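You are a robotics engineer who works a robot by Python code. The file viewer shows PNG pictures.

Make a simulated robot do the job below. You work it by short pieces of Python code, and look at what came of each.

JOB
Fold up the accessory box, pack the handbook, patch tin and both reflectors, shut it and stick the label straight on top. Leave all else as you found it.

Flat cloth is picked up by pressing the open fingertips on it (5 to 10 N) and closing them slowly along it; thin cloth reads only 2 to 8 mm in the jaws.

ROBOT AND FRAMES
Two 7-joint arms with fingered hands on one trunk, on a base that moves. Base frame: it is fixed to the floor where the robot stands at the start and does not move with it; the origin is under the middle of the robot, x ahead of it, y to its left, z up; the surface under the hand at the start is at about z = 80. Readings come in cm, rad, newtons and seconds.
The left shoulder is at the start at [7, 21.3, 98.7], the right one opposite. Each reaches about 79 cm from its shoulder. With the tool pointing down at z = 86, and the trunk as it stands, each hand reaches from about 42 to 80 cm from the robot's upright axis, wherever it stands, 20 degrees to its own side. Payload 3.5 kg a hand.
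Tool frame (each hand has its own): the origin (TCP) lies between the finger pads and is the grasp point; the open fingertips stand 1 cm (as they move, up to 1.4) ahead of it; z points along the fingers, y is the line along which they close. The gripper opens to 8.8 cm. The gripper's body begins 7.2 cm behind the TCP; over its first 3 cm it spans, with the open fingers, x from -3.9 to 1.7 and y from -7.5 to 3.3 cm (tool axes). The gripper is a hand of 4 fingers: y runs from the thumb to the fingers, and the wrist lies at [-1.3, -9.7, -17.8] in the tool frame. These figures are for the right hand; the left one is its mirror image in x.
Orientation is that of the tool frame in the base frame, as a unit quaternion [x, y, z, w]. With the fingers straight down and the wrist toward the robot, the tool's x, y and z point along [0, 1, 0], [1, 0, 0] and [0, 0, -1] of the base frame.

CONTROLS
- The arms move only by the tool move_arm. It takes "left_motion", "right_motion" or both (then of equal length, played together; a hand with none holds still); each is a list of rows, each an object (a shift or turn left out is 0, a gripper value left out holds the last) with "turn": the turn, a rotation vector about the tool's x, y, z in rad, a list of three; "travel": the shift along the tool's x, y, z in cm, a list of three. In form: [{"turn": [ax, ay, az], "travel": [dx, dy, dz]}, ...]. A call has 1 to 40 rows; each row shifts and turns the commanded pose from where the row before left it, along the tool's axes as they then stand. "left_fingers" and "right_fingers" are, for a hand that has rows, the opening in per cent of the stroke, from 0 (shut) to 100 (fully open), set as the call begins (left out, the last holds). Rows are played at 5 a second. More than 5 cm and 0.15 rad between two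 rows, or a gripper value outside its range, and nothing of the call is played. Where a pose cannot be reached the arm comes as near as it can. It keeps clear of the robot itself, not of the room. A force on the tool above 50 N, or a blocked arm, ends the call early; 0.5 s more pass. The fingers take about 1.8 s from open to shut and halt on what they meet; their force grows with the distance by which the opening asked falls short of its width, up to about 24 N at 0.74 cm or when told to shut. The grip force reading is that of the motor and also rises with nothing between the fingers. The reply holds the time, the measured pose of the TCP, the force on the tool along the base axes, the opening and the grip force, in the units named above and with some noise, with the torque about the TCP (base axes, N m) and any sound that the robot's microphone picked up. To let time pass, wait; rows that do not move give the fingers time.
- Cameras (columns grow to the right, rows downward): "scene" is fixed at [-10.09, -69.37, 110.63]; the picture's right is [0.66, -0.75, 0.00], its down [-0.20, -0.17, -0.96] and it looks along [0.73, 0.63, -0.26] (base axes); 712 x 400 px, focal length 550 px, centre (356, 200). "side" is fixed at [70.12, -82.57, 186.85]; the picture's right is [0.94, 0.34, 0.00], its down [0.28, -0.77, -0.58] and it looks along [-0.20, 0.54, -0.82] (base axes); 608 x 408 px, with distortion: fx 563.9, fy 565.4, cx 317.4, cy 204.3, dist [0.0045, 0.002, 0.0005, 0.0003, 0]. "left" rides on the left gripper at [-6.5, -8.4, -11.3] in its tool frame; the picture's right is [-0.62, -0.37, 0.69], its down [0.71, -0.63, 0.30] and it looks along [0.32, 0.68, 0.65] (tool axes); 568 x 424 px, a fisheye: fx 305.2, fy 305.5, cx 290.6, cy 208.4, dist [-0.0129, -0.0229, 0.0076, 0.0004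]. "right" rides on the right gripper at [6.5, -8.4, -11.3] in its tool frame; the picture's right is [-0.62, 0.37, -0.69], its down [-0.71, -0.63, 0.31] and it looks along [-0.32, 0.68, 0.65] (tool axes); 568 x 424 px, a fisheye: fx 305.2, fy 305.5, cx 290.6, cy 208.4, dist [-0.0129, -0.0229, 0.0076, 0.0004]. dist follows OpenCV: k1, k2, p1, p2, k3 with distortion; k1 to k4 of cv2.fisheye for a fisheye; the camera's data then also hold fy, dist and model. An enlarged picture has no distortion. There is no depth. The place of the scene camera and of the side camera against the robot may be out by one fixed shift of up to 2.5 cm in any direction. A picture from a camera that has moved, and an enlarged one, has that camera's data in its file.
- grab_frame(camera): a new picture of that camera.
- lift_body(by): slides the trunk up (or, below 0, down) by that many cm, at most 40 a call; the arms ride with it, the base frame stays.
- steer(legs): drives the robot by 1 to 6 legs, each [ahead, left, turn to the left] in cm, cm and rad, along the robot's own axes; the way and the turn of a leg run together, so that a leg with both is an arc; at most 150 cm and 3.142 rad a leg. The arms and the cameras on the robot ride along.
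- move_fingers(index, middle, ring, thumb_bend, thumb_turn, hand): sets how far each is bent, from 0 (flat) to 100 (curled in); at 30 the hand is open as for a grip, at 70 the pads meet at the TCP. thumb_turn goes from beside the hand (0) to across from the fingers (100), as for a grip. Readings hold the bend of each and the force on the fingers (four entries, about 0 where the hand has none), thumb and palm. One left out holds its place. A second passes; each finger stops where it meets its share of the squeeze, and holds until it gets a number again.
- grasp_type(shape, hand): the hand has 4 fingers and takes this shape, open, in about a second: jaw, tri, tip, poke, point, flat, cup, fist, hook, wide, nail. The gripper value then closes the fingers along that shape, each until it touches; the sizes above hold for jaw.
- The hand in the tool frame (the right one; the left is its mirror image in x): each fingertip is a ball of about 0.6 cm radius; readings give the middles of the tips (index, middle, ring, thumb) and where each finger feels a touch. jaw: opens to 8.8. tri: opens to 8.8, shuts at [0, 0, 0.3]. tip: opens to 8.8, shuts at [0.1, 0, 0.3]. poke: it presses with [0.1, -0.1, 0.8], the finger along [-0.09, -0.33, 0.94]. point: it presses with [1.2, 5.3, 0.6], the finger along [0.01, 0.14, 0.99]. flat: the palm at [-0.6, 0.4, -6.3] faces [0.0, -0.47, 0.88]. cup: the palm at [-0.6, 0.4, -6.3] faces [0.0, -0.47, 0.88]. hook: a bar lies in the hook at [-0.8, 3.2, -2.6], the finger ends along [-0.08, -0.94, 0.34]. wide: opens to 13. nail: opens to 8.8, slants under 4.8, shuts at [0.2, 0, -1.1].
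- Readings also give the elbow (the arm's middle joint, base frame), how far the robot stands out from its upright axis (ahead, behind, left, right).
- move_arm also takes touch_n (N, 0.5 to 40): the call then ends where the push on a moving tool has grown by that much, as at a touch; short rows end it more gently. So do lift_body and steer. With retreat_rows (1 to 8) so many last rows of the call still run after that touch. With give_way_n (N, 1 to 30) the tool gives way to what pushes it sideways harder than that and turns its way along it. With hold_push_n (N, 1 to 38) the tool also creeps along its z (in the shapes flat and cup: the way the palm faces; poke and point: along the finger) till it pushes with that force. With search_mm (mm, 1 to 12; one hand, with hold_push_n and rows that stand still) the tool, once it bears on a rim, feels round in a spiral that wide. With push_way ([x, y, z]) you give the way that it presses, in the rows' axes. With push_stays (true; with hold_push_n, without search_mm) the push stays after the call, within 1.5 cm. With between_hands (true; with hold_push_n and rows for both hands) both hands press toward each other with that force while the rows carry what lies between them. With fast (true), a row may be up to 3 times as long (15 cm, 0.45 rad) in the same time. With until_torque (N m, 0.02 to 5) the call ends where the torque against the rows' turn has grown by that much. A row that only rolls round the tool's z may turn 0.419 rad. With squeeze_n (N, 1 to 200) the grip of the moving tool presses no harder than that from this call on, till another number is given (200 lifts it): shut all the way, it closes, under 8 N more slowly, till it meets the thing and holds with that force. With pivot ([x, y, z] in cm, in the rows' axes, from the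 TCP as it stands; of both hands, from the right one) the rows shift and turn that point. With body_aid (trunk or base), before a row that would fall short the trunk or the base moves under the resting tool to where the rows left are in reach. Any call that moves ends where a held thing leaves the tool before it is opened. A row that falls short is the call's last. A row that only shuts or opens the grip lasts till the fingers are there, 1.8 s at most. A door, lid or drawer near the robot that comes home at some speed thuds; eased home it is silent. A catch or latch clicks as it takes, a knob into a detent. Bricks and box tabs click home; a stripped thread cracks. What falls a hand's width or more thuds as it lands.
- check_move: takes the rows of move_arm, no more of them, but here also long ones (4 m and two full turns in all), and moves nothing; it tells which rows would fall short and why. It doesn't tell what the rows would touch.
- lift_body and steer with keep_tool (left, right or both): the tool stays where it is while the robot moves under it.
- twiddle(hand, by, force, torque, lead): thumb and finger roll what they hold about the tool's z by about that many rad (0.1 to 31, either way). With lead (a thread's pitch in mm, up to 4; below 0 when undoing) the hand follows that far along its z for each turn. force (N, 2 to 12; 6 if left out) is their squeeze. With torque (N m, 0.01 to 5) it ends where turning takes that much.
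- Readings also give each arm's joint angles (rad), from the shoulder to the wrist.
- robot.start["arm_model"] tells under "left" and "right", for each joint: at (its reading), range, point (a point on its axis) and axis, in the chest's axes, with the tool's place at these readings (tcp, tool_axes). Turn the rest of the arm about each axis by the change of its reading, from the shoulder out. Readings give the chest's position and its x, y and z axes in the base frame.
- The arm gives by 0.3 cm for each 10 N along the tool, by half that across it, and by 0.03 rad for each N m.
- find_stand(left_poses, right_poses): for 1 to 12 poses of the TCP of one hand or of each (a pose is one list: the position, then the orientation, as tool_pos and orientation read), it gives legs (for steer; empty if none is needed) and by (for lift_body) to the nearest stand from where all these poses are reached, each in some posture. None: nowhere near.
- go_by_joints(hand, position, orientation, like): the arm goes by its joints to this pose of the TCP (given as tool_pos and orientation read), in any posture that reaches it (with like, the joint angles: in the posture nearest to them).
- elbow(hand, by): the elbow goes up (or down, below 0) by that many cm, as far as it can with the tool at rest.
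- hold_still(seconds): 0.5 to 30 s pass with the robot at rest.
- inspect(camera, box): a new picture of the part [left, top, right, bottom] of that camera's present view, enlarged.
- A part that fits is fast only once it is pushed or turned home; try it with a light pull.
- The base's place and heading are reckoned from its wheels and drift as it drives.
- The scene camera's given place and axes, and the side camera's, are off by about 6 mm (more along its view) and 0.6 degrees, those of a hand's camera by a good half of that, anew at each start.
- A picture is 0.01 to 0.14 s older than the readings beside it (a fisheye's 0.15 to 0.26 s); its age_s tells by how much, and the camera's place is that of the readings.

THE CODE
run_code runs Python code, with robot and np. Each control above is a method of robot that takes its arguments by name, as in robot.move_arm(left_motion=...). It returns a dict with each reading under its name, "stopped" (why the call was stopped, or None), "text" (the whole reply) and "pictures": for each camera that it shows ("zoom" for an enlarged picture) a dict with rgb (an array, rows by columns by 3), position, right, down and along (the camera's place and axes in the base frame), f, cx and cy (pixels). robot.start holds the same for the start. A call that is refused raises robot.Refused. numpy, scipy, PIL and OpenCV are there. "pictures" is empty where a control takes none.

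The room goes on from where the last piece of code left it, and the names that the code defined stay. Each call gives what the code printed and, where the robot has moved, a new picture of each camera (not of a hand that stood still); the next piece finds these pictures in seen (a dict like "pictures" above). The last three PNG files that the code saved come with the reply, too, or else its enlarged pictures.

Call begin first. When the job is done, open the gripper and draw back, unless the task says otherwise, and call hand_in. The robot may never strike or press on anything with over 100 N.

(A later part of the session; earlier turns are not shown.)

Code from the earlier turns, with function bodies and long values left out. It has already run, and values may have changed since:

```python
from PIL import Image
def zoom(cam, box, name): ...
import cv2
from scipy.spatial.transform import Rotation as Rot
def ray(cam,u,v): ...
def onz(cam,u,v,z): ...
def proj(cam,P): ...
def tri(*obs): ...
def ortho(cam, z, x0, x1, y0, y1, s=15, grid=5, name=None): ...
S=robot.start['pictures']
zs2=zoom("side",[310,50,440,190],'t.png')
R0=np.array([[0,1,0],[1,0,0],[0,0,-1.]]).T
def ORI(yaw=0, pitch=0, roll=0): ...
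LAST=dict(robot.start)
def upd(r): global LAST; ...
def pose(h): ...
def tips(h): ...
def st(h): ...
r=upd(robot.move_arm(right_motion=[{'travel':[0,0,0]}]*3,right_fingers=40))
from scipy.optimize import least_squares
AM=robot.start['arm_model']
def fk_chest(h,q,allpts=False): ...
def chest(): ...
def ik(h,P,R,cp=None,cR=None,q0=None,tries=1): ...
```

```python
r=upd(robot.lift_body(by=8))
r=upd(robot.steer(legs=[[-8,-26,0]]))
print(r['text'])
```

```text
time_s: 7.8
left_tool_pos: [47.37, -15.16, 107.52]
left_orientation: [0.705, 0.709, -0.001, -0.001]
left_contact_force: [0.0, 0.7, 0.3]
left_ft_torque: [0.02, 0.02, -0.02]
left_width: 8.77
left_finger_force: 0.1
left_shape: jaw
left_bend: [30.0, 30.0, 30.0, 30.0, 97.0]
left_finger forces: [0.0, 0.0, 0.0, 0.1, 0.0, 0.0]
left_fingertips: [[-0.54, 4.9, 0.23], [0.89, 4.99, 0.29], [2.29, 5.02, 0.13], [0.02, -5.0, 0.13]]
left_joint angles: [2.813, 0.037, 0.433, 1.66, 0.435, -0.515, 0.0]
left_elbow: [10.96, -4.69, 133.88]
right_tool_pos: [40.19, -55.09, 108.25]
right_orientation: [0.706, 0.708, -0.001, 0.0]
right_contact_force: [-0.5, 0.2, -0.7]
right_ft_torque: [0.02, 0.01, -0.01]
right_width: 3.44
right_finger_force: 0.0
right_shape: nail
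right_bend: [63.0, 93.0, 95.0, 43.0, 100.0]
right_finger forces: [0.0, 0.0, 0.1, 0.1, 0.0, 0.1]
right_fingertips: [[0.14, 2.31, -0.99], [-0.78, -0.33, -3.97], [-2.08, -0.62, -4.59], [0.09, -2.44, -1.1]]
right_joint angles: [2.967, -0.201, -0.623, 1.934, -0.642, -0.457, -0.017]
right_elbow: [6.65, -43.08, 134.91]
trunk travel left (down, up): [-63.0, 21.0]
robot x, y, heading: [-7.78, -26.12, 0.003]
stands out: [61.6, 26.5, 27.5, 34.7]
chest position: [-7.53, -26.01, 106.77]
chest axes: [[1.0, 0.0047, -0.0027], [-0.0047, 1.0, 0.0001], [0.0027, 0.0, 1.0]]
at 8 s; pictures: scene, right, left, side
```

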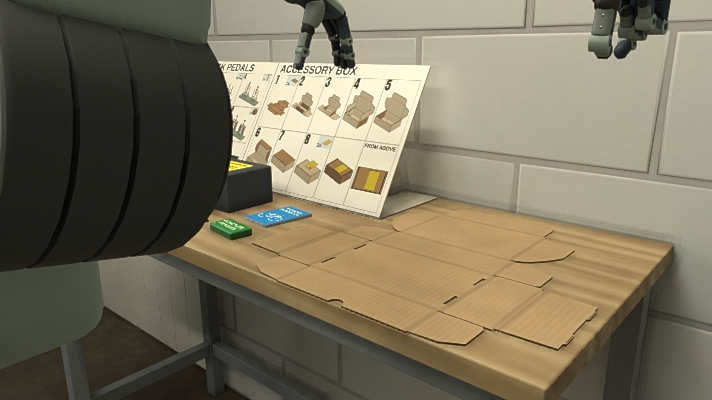

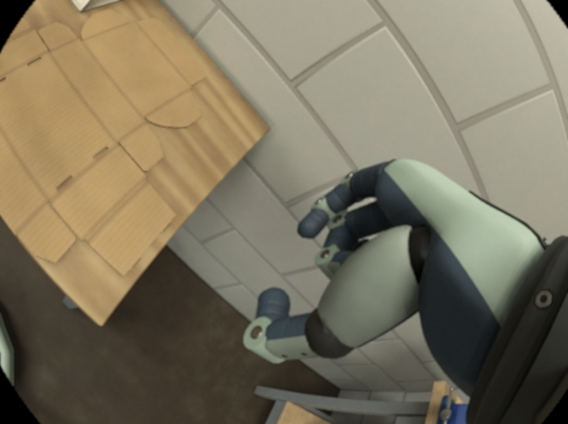

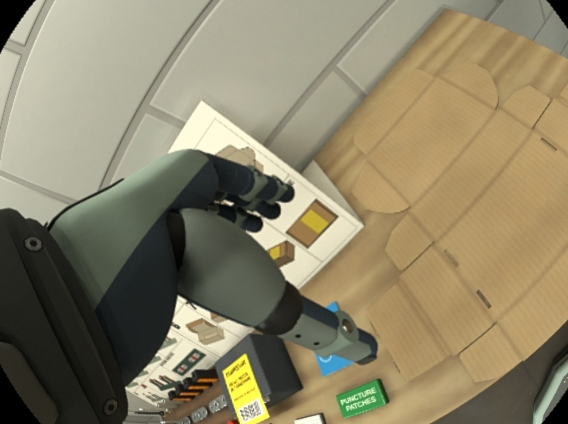

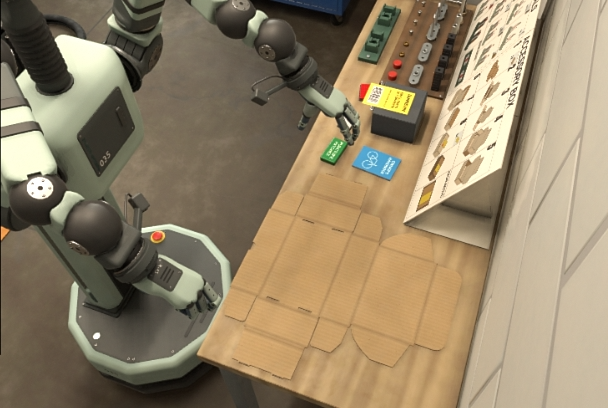

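```python
import os
REF={c:seen[c] for c in seen}
REFZ={'side':zoom("side",[210,160,480,390],'t.png'),'scene':zoom("scene",[230,180,620,370],'t.png')}
os.remove('t.png')
CMD={h:pose(h) for h in ('left','right')}
def sync(h=None):
    for k in ([h] if h else ['left','right']): CMD[k]=pose(k)
def interp(p0,Ra,wps,step=2.0,astep=0.12):
    out=[]
    for p1,Rb in wps:
        p1=np.array(p1,float); Rb=Ra if Rb is None else Rb
        rv=Rot.from_matrix(Ra.T@Rb).as_rotvec()
        n=max(1,int(np.ceil(max(np.linalg.norm(p1-p0)/step,np.linalg.norm(rv)/astep)-1e-6)))
        for i in range(1,n+1):
            out.append((p0+(p1-p0)*i/n,Ra@Rot.from_rotvec(rv*i/n).as_matrix()))
        p0,Ra=p1,Rb
    return out
def torows(p,R,ps):
    rows=[]
    for p1,R1 in ps:
        rows.append({'travel':[float(x) for x in R.T@(p1-p)],'turn':[float(x) for x in Rot.from_matrix(R.T@R1).as_rotvec()]})
        p,R=p1,R1
    return rows
def go(left=None,right=None,step=2.5,astep=0.12,lf=None,rf=None,pad=0,quiet=False,**kw):
    W={'left':left,'right':right}; PS={}
    for h,w in W.items():
        if w is not None:
            PS[h]=interp(*CMD[h],w,step,astep) if len(w) else [CMD[h]]
    n=max(len(v) for v in PS.values())+pad
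    for h in PS: PS[h]=PS[h]+[PS[h][-1]]*(n-len(PS[h]))
    r=None
    for i in range(0,n,40):
        a={}
        for h in PS: a[h+'_motion']=torows(*CMD[h],PS[h][i:i+40])
        if i==0:
            if lf is not None: a['left_fingers']=lf
            if rf is not None: a['right_fingers']=rf
        r=upd(robot.move_arm(**a,**kw))
        for h in PS: CMD[h]=PS[h][i:i+40][-1]
        if r['stopped'] or 'hold_push_n' in kw or 'give_way_n' in kw:
            for h in PS: sync(h)
        if r['stopped']: break
    for h in PS:
        p,R=pose(h); e=np.linalg.norm(p-CMD[h][0]); ea=np.linalg.norm(Rot.from_matrix(R.T@CMD[h][1]).as_rotvec())
        if not quiet: st(h)
        if e>0.5 or ea>0.04: print('  !! off',h,round(e,2),round(ea,3), p-CMD[h][0])
    ex=[l for l in r['text'].split('\n') if not any(l.startswith(k) for k in ('time_s','left_','right_','trunk','robot x','stands','chest'))]
    if ex: print('  TXT',ex)
    return r
def shape(h,s):
    r=upd(robot.grasp_type(shape=s,hand=h)); return r
def rel(h,d,R=None): return (CMD[h][0]+np.array(d,float),CMD[h][1] if R is None else R)
shape('right','poke'); print(LAST['right_fingertips'],LAST['right_bend'])
go(right=[((40,-50,90),ORI())],step=3)
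go(right=[((39,-50,83),ORI())])
r=go(right=[((39,-50,79),ORI())],step=0.2,touch_n=2)
print(tips('right')); print(r['text'])
```

```text
[[0.11, 0.41, 0.39], [-0.71, -0.34, -3.69], [-2.12, -0.6, -4.22], [1.03, 0.01, -3.32]] [67.0, 91.0, 92.0, 100.0, 93.0]
right pos [ 39.77 -49.92  90.03] F [-0.1  1.   0.5] w 0.0 ff [0.0, 0.0, 0.0, 0.0, 0.1, 0.1] stop None
  TXT ["right joints allow a turn about the tool's z of: [0.175, -3.491]"]
right pos [ 38.9 -50.1  83.1] F [ 0.5 -0.7  0.6] w 0.0 ff [0.0, 0.0, 0.1, 0.0, 0.0, 0.0] stop None
  TXT ["right joints allow a turn about the tool's z of: [0.175, -3.665]"]
right pos [ 39.02 -50.01  80.92] F [ 0.2 -1.1  1.8] w 0.0 ff [0.7, 0.0, 0.1, 0.0, 0.0, 0.0] stop stopped in row 13 (right hand): the force on the tool changed by as much as was asked; the commanded pose now lies on the row's line, as far along as the tool got
  TXT ["right joints allow a turn about the tool's z of: [0.175, -3.665]", "stopped in row 13 (right hand): the force on the tool changed by as much as was asked; the commanded pose now lies on the row's line, as far along as the tool got"]
[[ 39.13 -49.84  80.7 ]
 [ 38.73 -50.68  84.89]
 [ 38.46 -52.16  85.61]
 [ 38.79 -49.49  84.35]]
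time_s: 15.5
left_tool_pos: [47.35, -15.15, 107.52]
left_orientation: [0.705, 0.709, -0.001, -0.001]
left_contact_force: [-0.3, 0.5, -0.1]
left_ft_torque: [0.0, -0.01, 0.01]
left_width: 8.77
left_finger_force: 0.1
left_shape: jaw
left_bend: [30.0, 30.0, 30.0, 30.0, 97.0]
left_finger forces: [0.1, 0.0, 0.0, 0.0, 0.1, 0.1]
left_fingertips: [[-0.54, 4.9, 0.23], [0.89, 4.99, 0.29], [2.29, 5.02, 0.13], [0.02, -5.0, 0.13]]
left_joint angles: [2.815, 0.038, 0.433, 1.662, 0.435, -0.515, 0.0]
left_elbow: [11.08, -4.53, 133.75]
right_tool_pos: [39.02, -50.01, 80.92]
right_orientation: [0.706, 0.708, -0.001, 0.0]
right_contact_force: [0.2, -1.1, 1.8]
right_ft_torque: [0.02, 0.01, 0.01]
right_width: 0.0
right_finger_force: 0.0
right_shape: poke
right_bend: [71.0, 93.0, 95.0, 100.0, 100.0]
right_finger forces: [0.7, 0.0, 0.1, 0.0, 0.0, 0.0]
right_fingertips: [[0.17, 0.11, 0.22], [-0.67, -0.3, -3.97], [-2.16, -0.57, -4.69], [0.52, -0.23, -3.43]]
right_touch: [[0.34, 0.21, 0.91], -, -, -]
right_joint angles: [2.384, -0.131, -0.316, 2.229, -0.372, 0.456, -0.094]
right_elbow: [21.67, -44.37, 126.26]
right joints allow a turn about the tool's z of: [0.175, -3.665]
trunk travel left (down, up): [-63.0, 21.0]
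robot x, y, heading: [-7.78, -26.12, 0.003]
stands out: [61.6, 26.5, 27.4, 29.9]
chest position: [-7.5, -26.02, 106.77]
chest axes: [[1.0, 0.0048, -0.003], [-0.0048, 1.0, 0.0002], [0.003, -0.0002, 1.0]]
stopped in row 13 (right hand): the force on the tool changed by as much as was asked; the commanded pose now lies on the row's line, as far along as the tool got
at 15 s; pictures: scene, right, side, 023_zoom.png, 024_zoom.png
```

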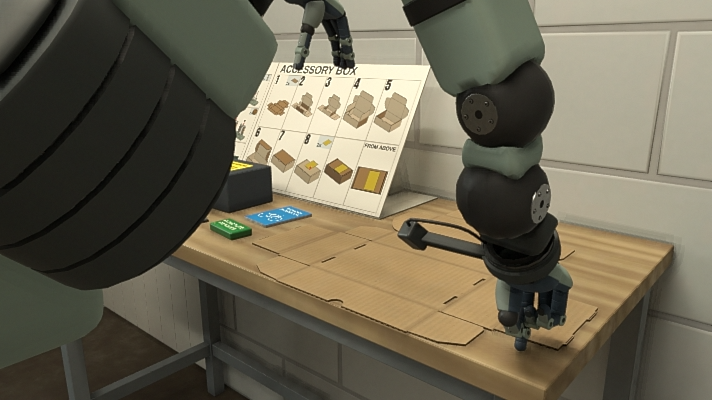

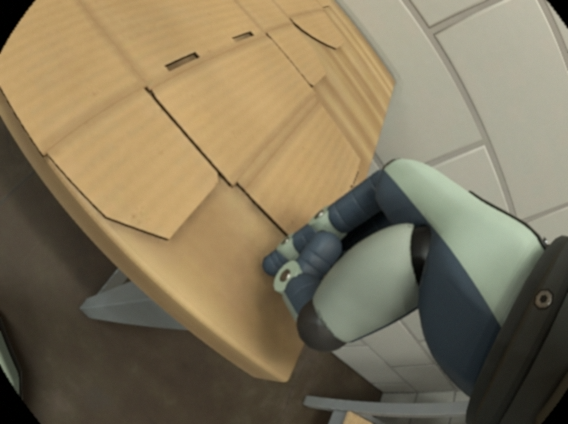

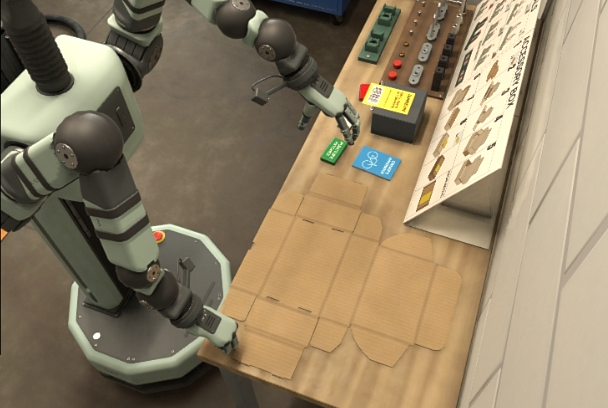

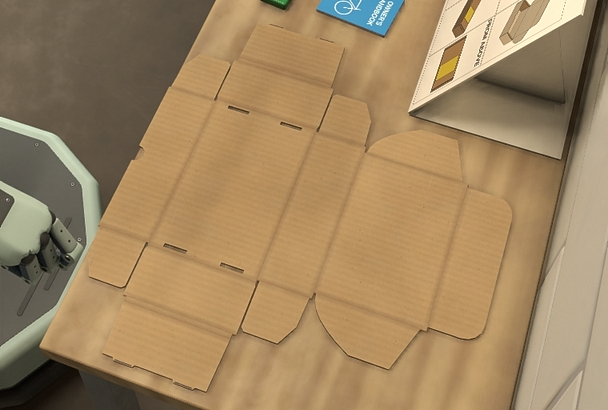

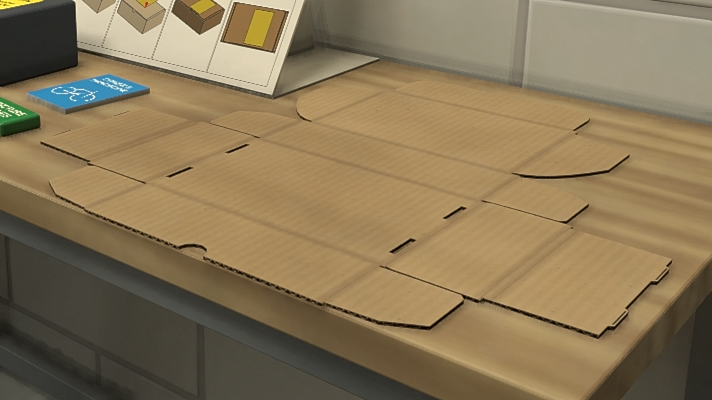

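```python
go(right=[rel('right',(0,0,6))],quiet=True)
VIEWS=[]
def snap(h):
    robot.hold_still(seconds=0.5)
    r=upd(robot.grab_frame(camera=h)); c=r['pictures'][h]; VIEWS.append((h,c)); return c
VIEWS+= [('right',seen['right'])]
go(right=[((45,-48,95),ORI(30))],quiet=True,step=3); snap('right')
go(right=[((50,-42,100),ORI(0,-10))],quiet=True,step=3); snap('right')
go(right=[((42,-50,100),ORI(45,0))],quiet=True,step=3); snap('right')
go(left=[((46,-14,97),ORI(-20))],quiet=True,step=3); snap('left')
go(left=[((44,-10,98),ORI(-45))],quiet=True,step=3); snap('left')
ims=[ortho(c,80.3,30,82,-57,-2,s=9) for h,c in VIEWS]
Image.fromarray(np.vstack([np.hstack(ims[:3]),np.hstack(ims[3:6])])).save('a.png')
```

```text
TXT ["right joints allow a turn about the tool's z of: [0.175, -3.665]"]
  TXT ["right joints allow a turn about the tool's z of: [0.698, -1.396]"]
  TXT ["right joints allow a turn about the tool's z of: [0.175, -1.396]"]
  TXT ["right joints allow a turn about the tool's z of: [1.047, -1.047]"]
  TXT ["left joints allow a turn about the tool's z of: [2.443, -1.222]"]
  TXT ["left joints allow a turn about the tool's z of: [3.491, -1.92]"]
at 28 s; pictures: scene, right, left, side, a.png
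```

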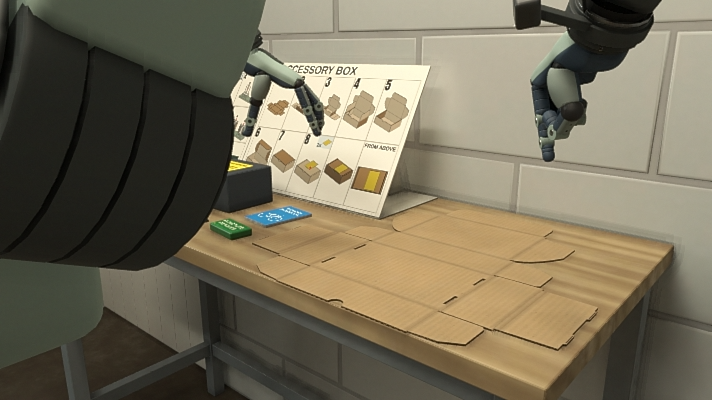

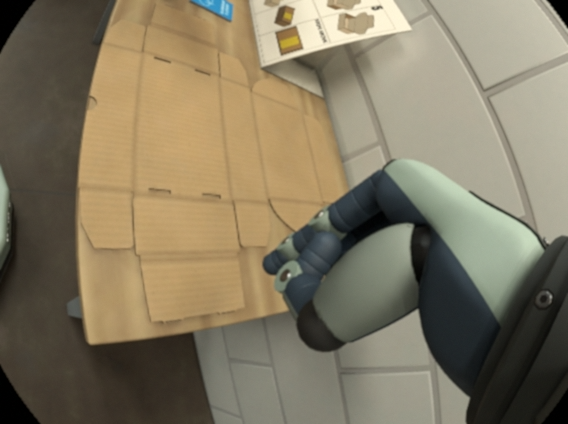

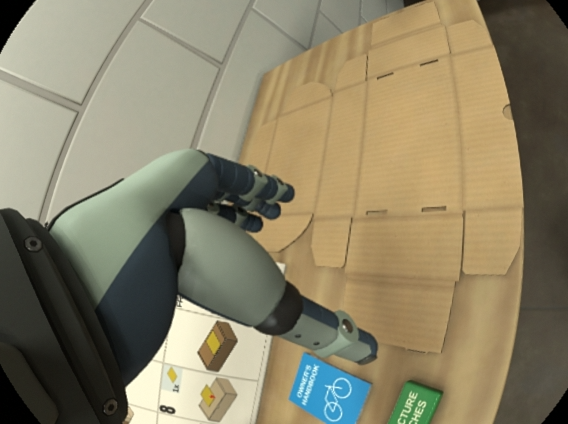

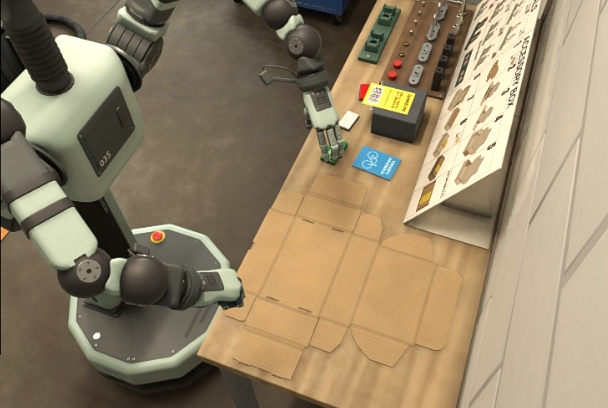

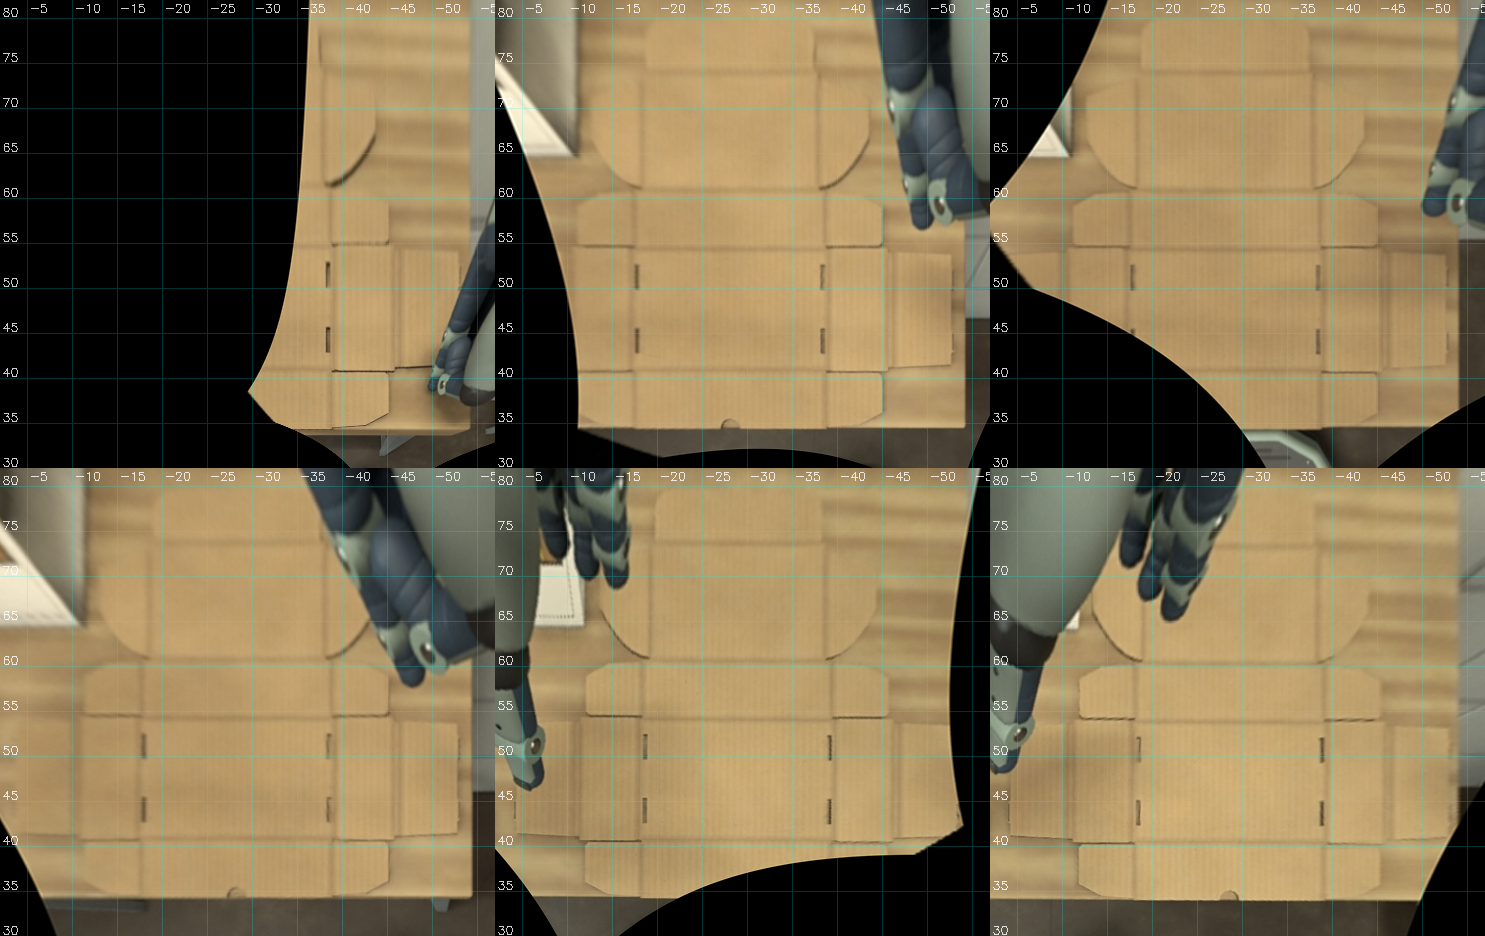

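```python
def hp(im):
    g=cv2.cvtColor(im,cv2.COLOR_RGB2GRAY).astype(np.float32); g=np.log(g+5)
    return np.clip(cv2.GaussianBlur(g,(0,0),2.0)-cv2.GaussianBlur(g,(0,0),8),-0.08,0.08)
sc=20; X0,X1,Y0,Y1=28,86,-58,0
ref=hp(ortho(REFZ['side'],80.3,X0,X1,Y0,Y1,s=sc,grid=0))
feats=[(x,y) for x in (40.7,54.3,60.7,73.7) for y in (-16.9,-37.9)]+[(44,-17),(51,-17),(44,-37.5),(51,-37.5),(54.3,-44.5),(40.7,-44.5),(54.3,-10),(40.7,-10)]
allv=[('side',REFZ['side']),('scene',REFZ['scene'])]+VIEWS
OBS=[]
for vi,(h,c) in enumerate(allv):
    o=ortho(c,80.3,X0,X1,Y0,Y1,s=sc,grid=0); im=hp(o); n=0
    for fi,(x,y) in enumerate(feats):
        u,v=int((Y1-y)*sc),int((X1-x)*sc); w=55; m=80 if h=='scene' else 35
        T=ref[v-w:v+w,u-w:u+w]; Sx=im[v-w-m:v+w+m,u-w-m:u+w+m]
        res=cv2.matchTemplate(Sx,T,cv2.TM_CCOEFF_NORMED); _,mx,_,lc=cv2.minMaxLoc(res)
        du,dv=lc[0]-m,lc[1]-m
        oo=o[v+dv-w:v+dv+w,u+du-w:u+du+w]
        if mx>0.6 and (oo[...,0]<60).mean()<0.03:
            P=np.array([X1-(v+dv)/sc,Y1-(u+du)/sc,80.3]); OBS.append((vi,fi,proj(c,P)[0],P)); n+=1
    print(h,n)
names=['side','scene','left','right']
def corr(c,p):
    B=np.stack([c['right'],c['down'],c['along']],1); d=dict(c)
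    B2=B@Rot.from_rotvec(p[3:]).as_matrix()
    d['position']=np.array(c['position'])+B@p[:3]; d['right'],d['down'],d['along']=B2.T
    return d
def res(v):
    C={n:v[6*i:6*i+6] for i,n in enumerate(names)}; F=v[24:].reshape(-1,2); out=[]
    cc=[corr(c,C[h]) for h,c in allv]
    for vi,fi,uv,_ in OBS:
        P=np.array([*F[fi],80.3]); c=cc[vi]
        out+=list((proj(c,P)[0]-uv)*np.linalg.norm(P-c['position'])/c['f']/0.08)
    for n in names:
        sp,sa=(1.5,0.01) if n in('side','scene') else (0.25,0.005)
        out+=list(C[n][:3]/sp)+list(C[n][3:]/sa)
    return np.array(out)
s=least_squares(res,np.concatenate([np.zeros(24),np.array(feats).ravel()]),loss='soft_l1')
CAL={n:s.x[6*i:6*i+6] for i,n in enumerate(names)}
for n in names: print(n,CAL[n][:3],np.degrees(CAL[n][3:]))
print('rms cm',np.sqrt(np.mean(s.fun[:-24]**2))*0.08)
def cc(name,c=None): return corr(seen[name] if c is None else c,CAL[name])
ortho(cc('side',REFZ['side']),80.3,30,84,-58,-2,s=20,name='a.png')
ortho(cc('scene',REFZ['scene']),80.3,30,84,-58,-2,s=20,name='b.png')
```

```text
side 16
scene 13
right 6
right 14
right 12
right 14
left 12
left 14
side [ 0.54  0.27 -0.48] [-0.25 -0.37 -0.29]
scene [0.91 0.93 0.47] [-0.08 -0.    0.15]
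left [-0.24  0.52  0.22] [ 0.03 -0.27 -0.2 ]
right [-0.17 -0.    0.13] [ 0.    0.32 -0.09]
rms cm 0.03094619528444072
at 28 s; pictures: a.png, b.png
```

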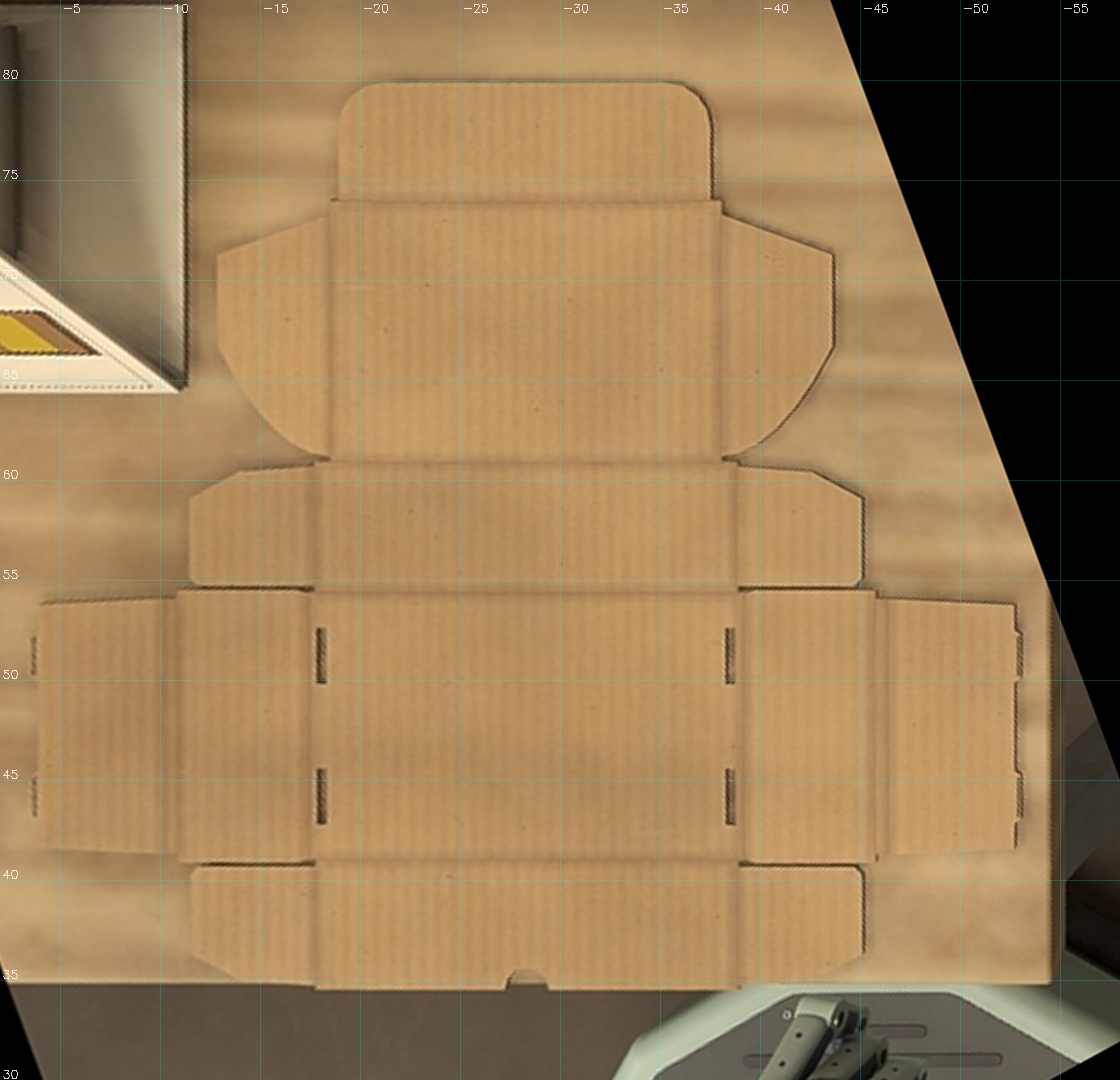

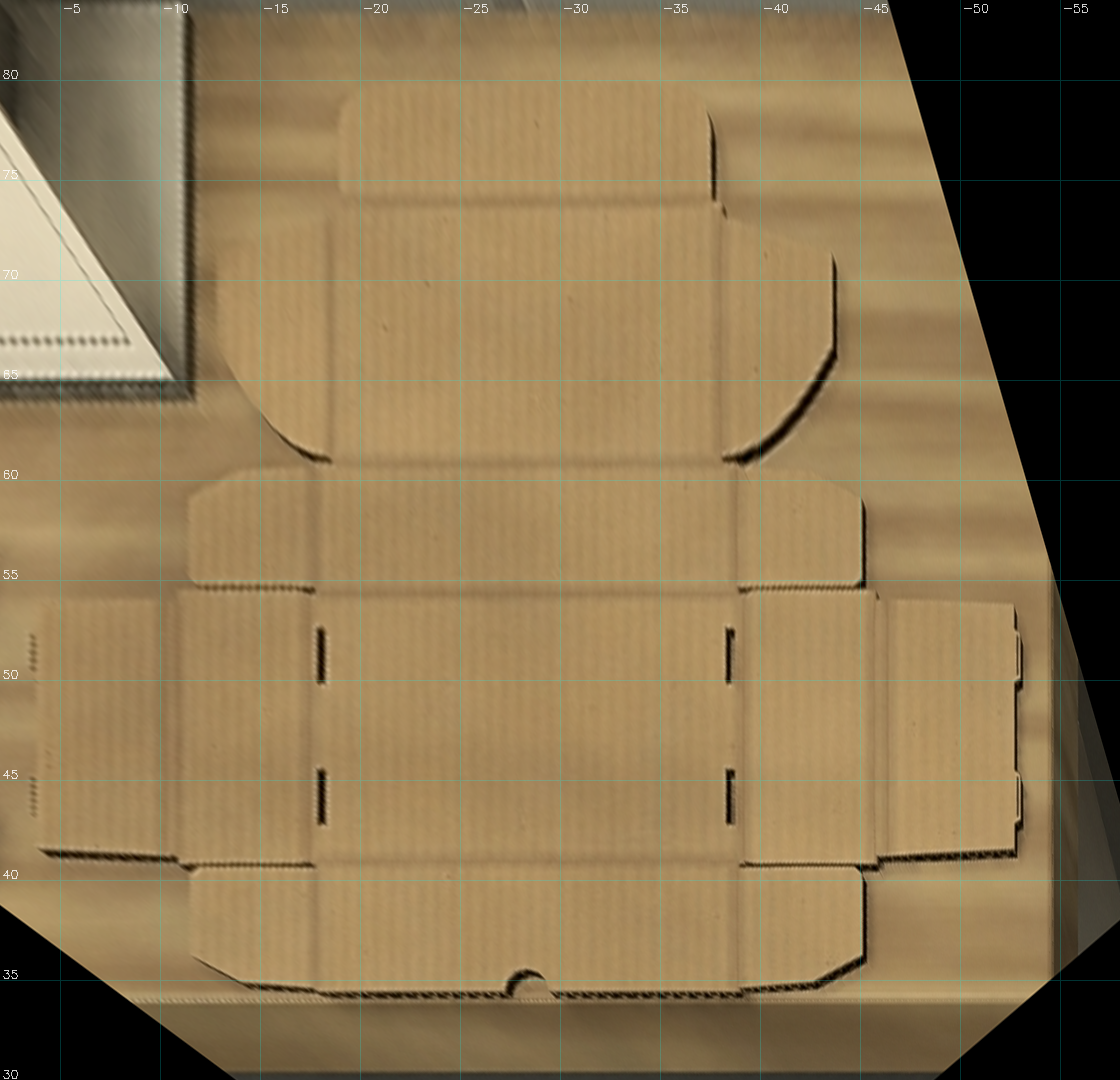

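```python
_go=go
def go(*a,**k):
    import io,contextlib
    f=io.StringIO()
    with contextlib.redirect_stdout(f): r=_go(*a,**k)
    for l in f.getvalue().split('\n'):
        if l.startswith('  TXT'):
            ex=[e for e in eval(l[6:]) if 'joints allow' not in e and not e.startswith('stopped in row')]
            if ex: print('  TXT',ex)
        elif l: print(l.replace("the force on the tool changed by as much as was asked; the commanded pose now lies on the row's line, as far along as the tool got","TOUCH"))
    return r
go(left=[((50.5,-25,90),ORI(-80)),((50.5,-25,83),ORI(-80))],step=3)
go(left=[((50.5,-25,80),ORI(-80))],step=0.2,touch_n=3)
print(tips('left'),LAST.get('left_touch'))
go(left=[],pad=4,hold_push_n=6)
go(left=[rel('left',(-3,0,0))],step=0.4,hold_push_n=6,push_stays=True)
```

```text
left pos [ 50.53 -24.78  83.16] F [ 0.1  0.2 -0.1] w 8.76 ff [0.1, 0.0, 0.1, 0.0, 0.1, 0.1] stop None
left pos [ 50.44 -24.89  81.22] F [0.5 0.5 0.6] w 8.8 ff [0.1, 0.6, 0.1, 0.0, 0.0, 0.0] stop stopped in row 13 (left hand): TOUCH
[[ 50.76 -29.81  81.01]
 [ 52.18 -29.65  80.95]
 [ 53.57 -29.44  81.11]
 [ 49.59 -19.96  81.07]] [None, [0.69, 5.23, 1.03], None, None]
left pos [ 50.48 -24.92  81.12] F [-0.6  1.3  6. ] w 8.77 ff [0.0, 6.1, 0.1, 0.0, 0.1, 0.0] stop None
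left pos [ 47.63 -24.8   81.21] F [3.8 0.8 6.9] w 8.79 ff [0.0, 6.7, 0.1, 0.0, 0.1, 0.1] stop None
at 37 s; pictures: scene, left, side
```

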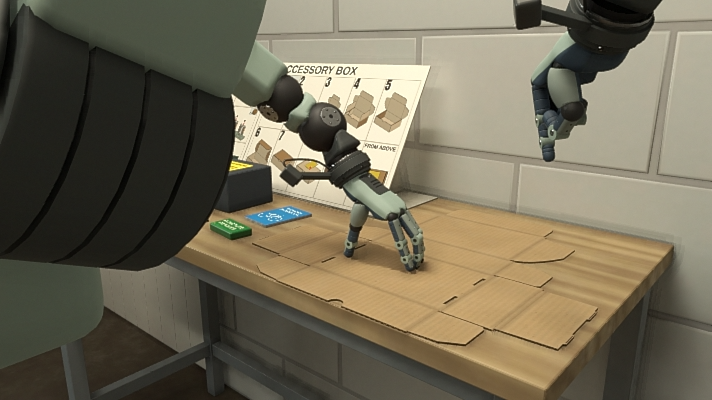

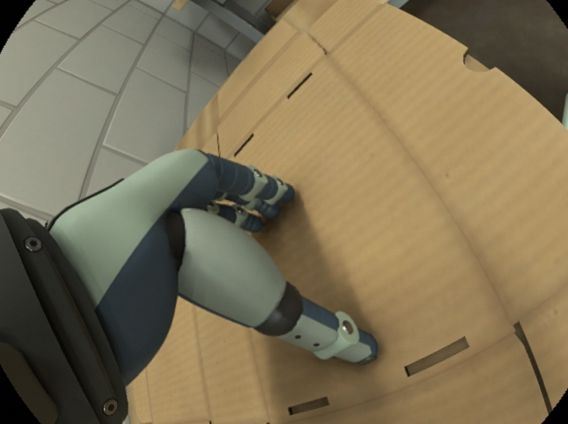

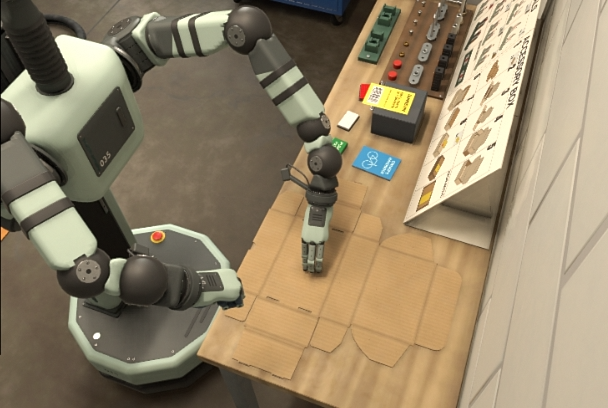

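```python
def Z(cam,box): 
    r=robot.inspect(camera=cam,box=[int(b) for b in box]); return corr(r['pictures']['zoom'],CAL[cam])
def save(im,name): Image.fromarray(im).save(name)
z=Z('side',[210,160,480,390]); ortho(z,80.3,30,84,-58,-2,s=14,name='a.png')
z=Z('scene',[330,200,450,290]); save(z['rgb'],'b.png')
print(LAST['left_touch'],LAST['left_fingertips'])
```

```text
[None, [0.71, 5.23, 0.98], None, None] [[-0.54, 4.9, 0.23], [0.93, 5.09, 0.25], [2.29, 5.02, 0.13], [0.02, -5.0, 0.13]]
at 37 s; pictures: a.png, b.png
```

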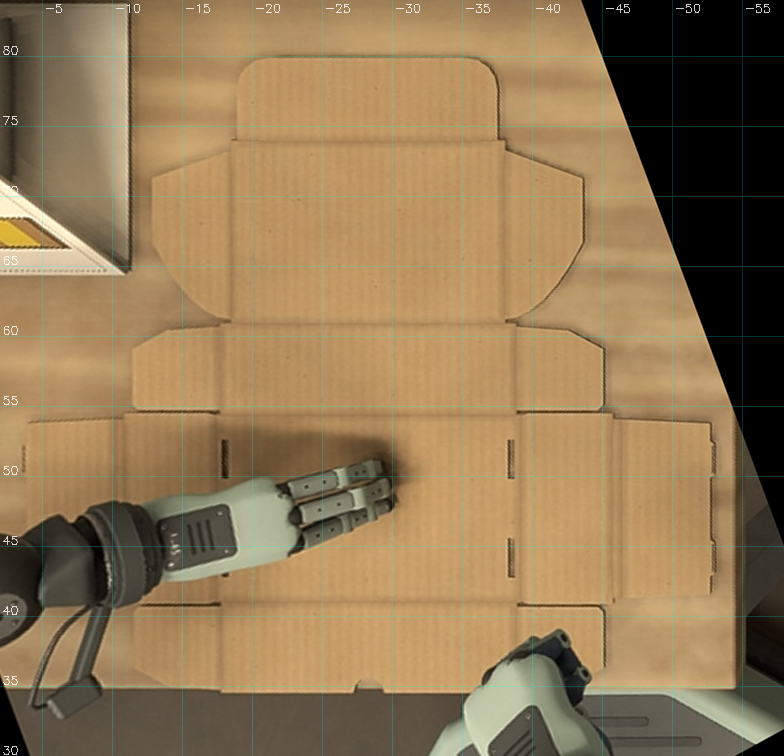

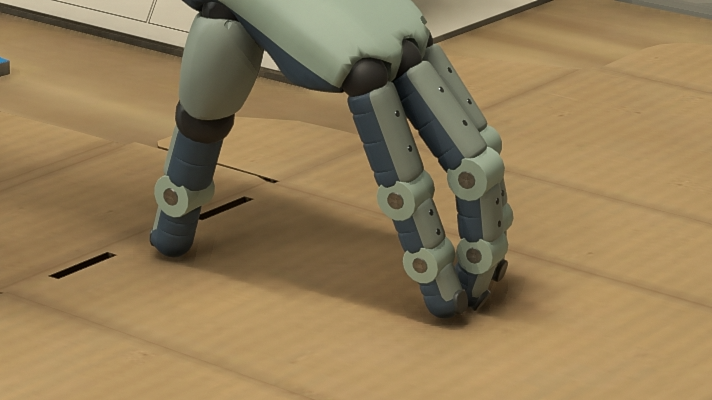

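```python
sync('left')
go(left=[rel('left',(0,0,8))],quiet=True)
def fing(h,**k):
    r=upd(robot.move_fingers(hand=h,**k)); return r
ims=[]
for b,tb,tt in [(0,0,100),(10,0,0),(20,100,0),(30,100,100),(45,60,100),(60,30,50)]:
    fing('left',index=b,middle=b,ring=b,thumb_bend=tb,thumb_turn=tt); upd(robot.hold_still(seconds=0.5))
    print(b,tb,tt,LAST['left_fingertips'])
    z=Z('scene',[320,100,460,240]); ims.append(z['rgb'][:,156:556])
save(np.vstack([np.hstack(ims[:3]),np.hstack(ims[3:])]),'a.png')
```

```text
!! off left 0.55 0.022 [-0.31 -0.08 -0.45]
0 0 100 [[-0.96, 6.68, -0.71], [0.88, 8.97, -1.57], [2.82, 8.2, -2.05], [-0.23, -6.55, -0.57]]
10 0 0 [[-0.87, 7.23, -1.07], [0.83, 7.86, -0.68], [2.58, 7.35, -1.21], [-6.06, -6.13, -2.73]]
20 100 0 [[-0.71, 5.94, -0.23], [0.87, 6.42, 0.06], [2.44, 6.21, -0.51], [-3.28, 3.63, -4.22]]
30 100 100 [[-0.56, 4.82, 0.3], [0.91, 4.94, 0.41], [2.28, 5.03, -0.02], [-2.73, 3.2, -3.36]]
45 60 100 [[-0.55, 3.45, 0.37], [0.89, 3.34, 0.25], [2.28, 3.37, -0.02], [-4.47, -1.86, -0.57]]
60 30 50 [[-0.44, 1.65, 0.43], [0.87, 1.55, 0.33], [2.35, 1.64, 0.04], [-6.01, -4.7, -1.76]]
at 49 s; pictures: scene, left, side, a.png
```

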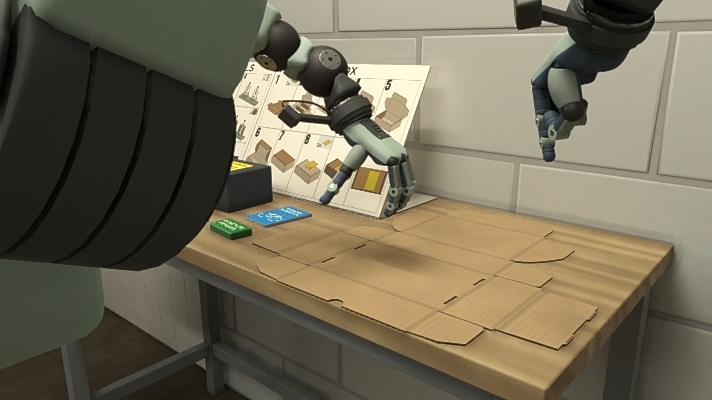

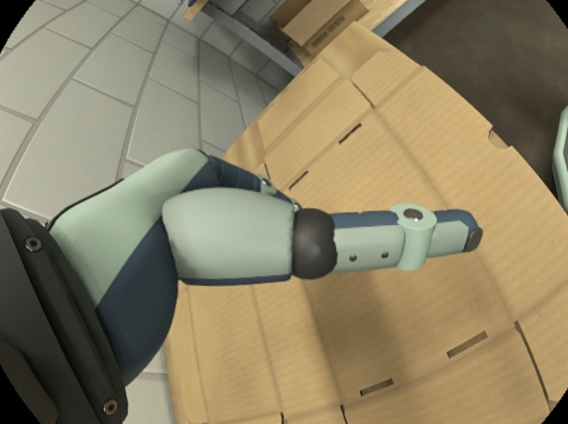

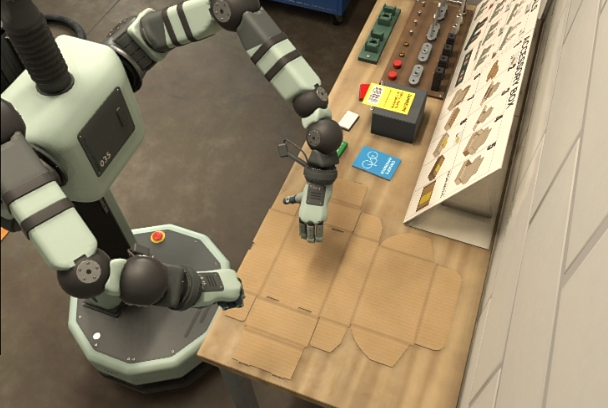

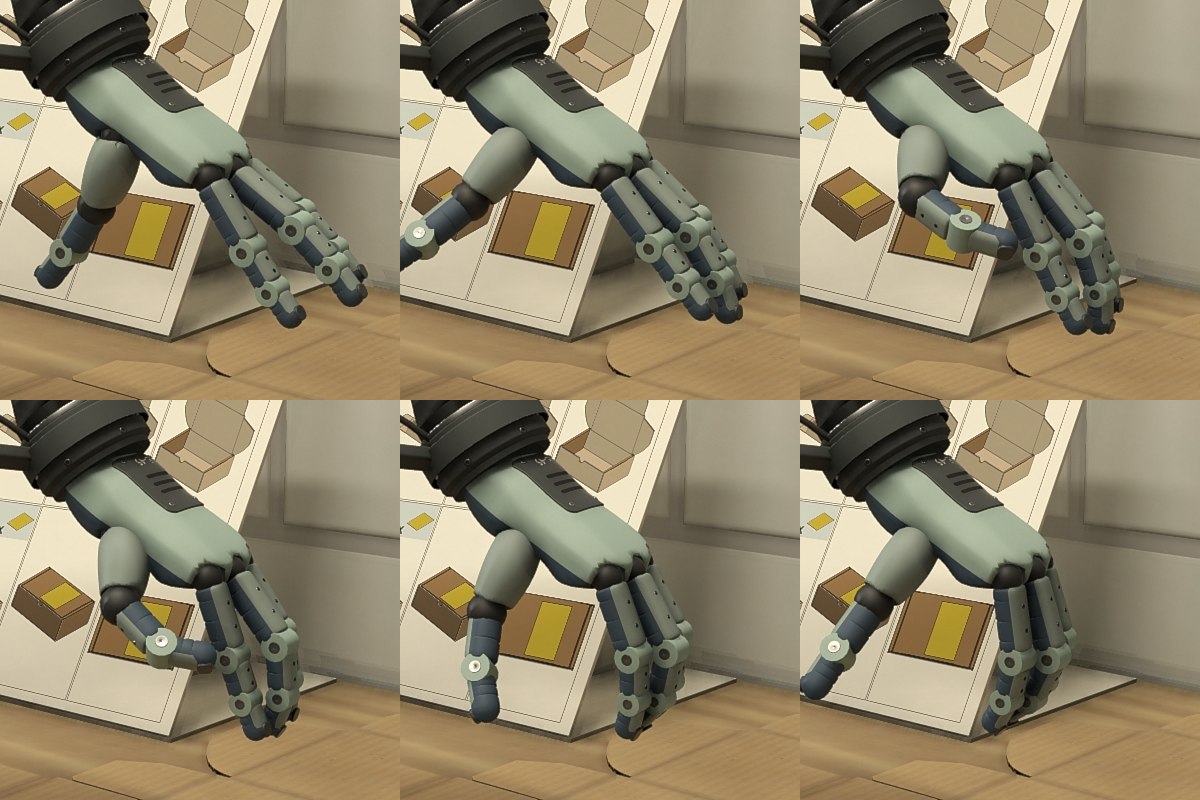

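```python
shape('left','wide'); upd(robot.hold_still(seconds=0.7)); print(LAST['left_fingertips'])
sync('left')
go(left=[((50.0,-28,82),ORI(-90))],step=3)
go(left=[((50.0,-28,78),ORI(-90))],step=0.2,touch_n=2.5)
print(tips('left'),LAST.get('left_touch'))
go(left=[],pad=4,hold_push_n=5)
print(LAST.get('left_touch'))
go(left=[rel('left',(-3,0,0))],step=0.4,hold_push_n=5)
z=Z('side',[210,160,480,390]); ortho(z,80.3,28,84,-58,-2,s=14,name='a.png')
```

```text
[[-0.54, 7.03, -1.29], [0.96, 7.05, -1.08], [2.32, 7.15, -1.47], [-0.05, -7.12, -1.31]]
left pos [ 50.28 -28.1   82.03] F [-0.2 -0.5  0.4] w 13.0 ff [0.1, 0.0, 0.0, 0.0, 0.1, 0.0] stop None
left pos [ 50.18 -28.04  79.8 ] F [1.  0.3 0.7] w 12.99 ff [0.0, 0.9, 0.0, 0.1, 0.0, 0.0] stop stopped in row 14 (left hand): TOUCH
[[ 49.68 -35.07  81.1 ]
 [ 51.07 -35.13  80.93]
 [ 52.54 -35.17  81.29]
 [ 50.15 -20.94  81.2 ]] [None, [0.72, 7.33, -0.66], None, None]
left pos [ 50.25 -28.18  79.59] F [1.1 0.6 4.4] w 12.99 ff [0.0, 3.9, 0.0, 0.0, 0.4, 0.0] stop None
[None, [0.71, 7.51, -0.65], None, [-0.04, -7.15, -0.82]]
left pos [ 47.36 -28.13  79.68] F [ 2.9 -0.3  4.4] w 12.98 ff [0.1, 4.2, 0.0, 0.1, 0.7, 0.0] stop None
at 58 s; pictures: scene, left, side, a.png
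```

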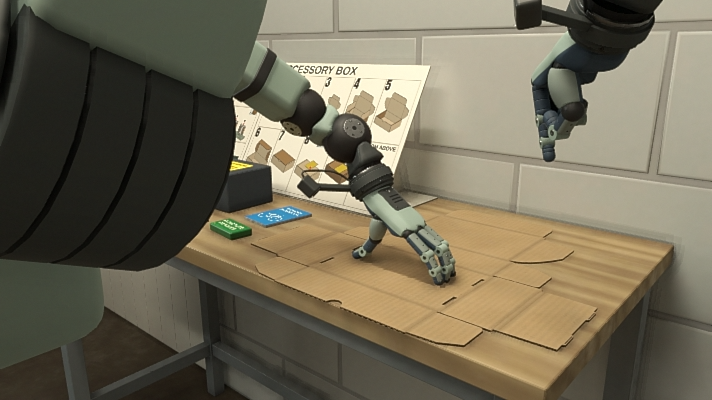

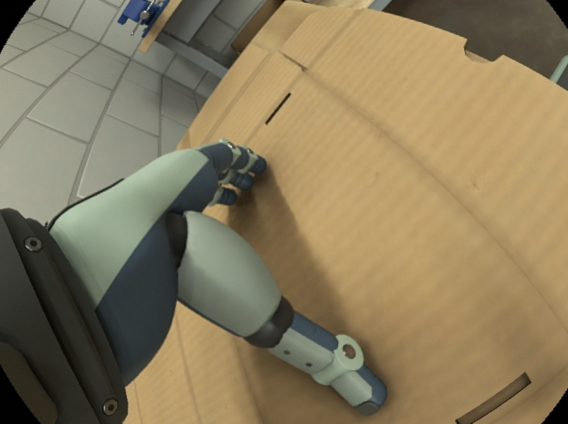

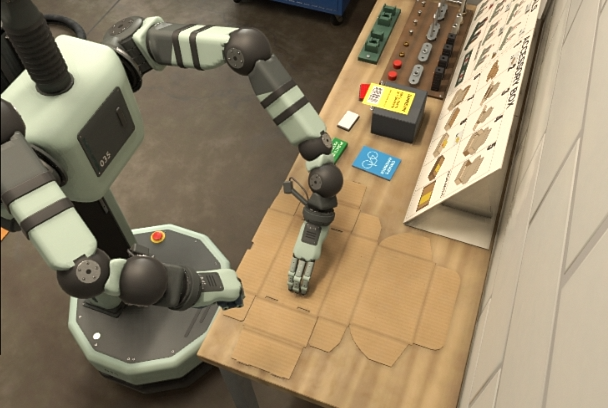

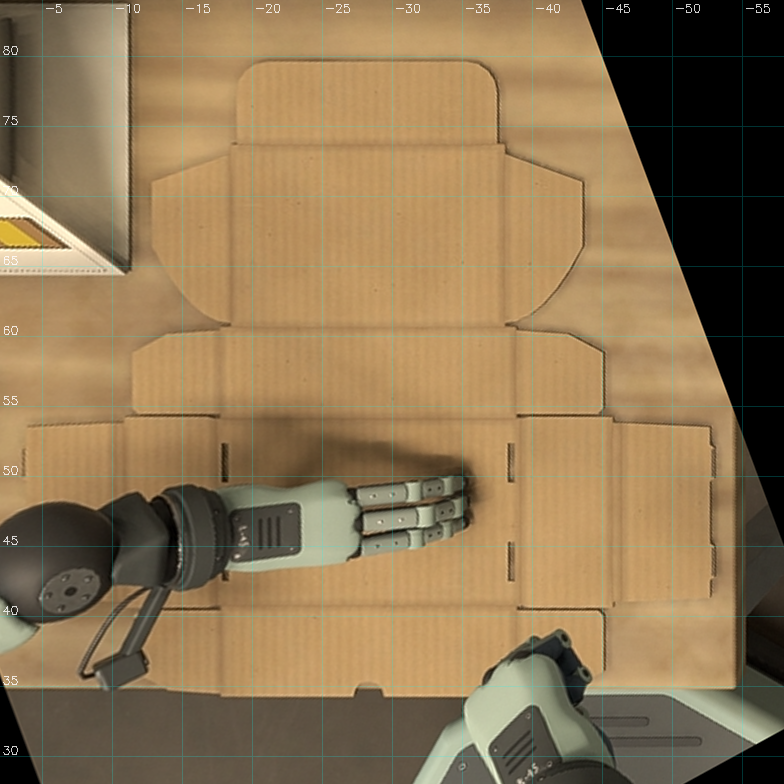

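```python
go(left=[rel('left',(1,0,2.5))],quiet=True)
fing('left',index=8,middle=0,ring=0,thumb_bend=8,thumb_turn=100); upd(robot.hold_still(seconds=1.0)); print(LAST['left_fingertips'])
go(left=[((50.5,-28,82),ORI(-90))],step=3,pad=2); print(tips('left'))
```

```text
[[-0.78, 7.28, -1.29], [0.89, 8.93, -1.57], [2.8, 8.25, -1.97], [-0.07, -6.44, -0.49]]
left pos [ 50.3  -28.09  81.53] F [ 0.5  0.3 -0.9] w 12.25 ff [0.0, 0.0, 0.0, 0.0, 0.0, 0.0] stop None
  !! off left 0.52 0.012 [-0.2  -0.09 -0.47]
[[ 49.5  -35.38  82.75]
 [ 51.16 -37.04  83.01]
 [ 53.08 -36.37  83.4 ]
 [ 50.26 -21.66  82.08]]
at 62 s; pictures: scene, left, side
```

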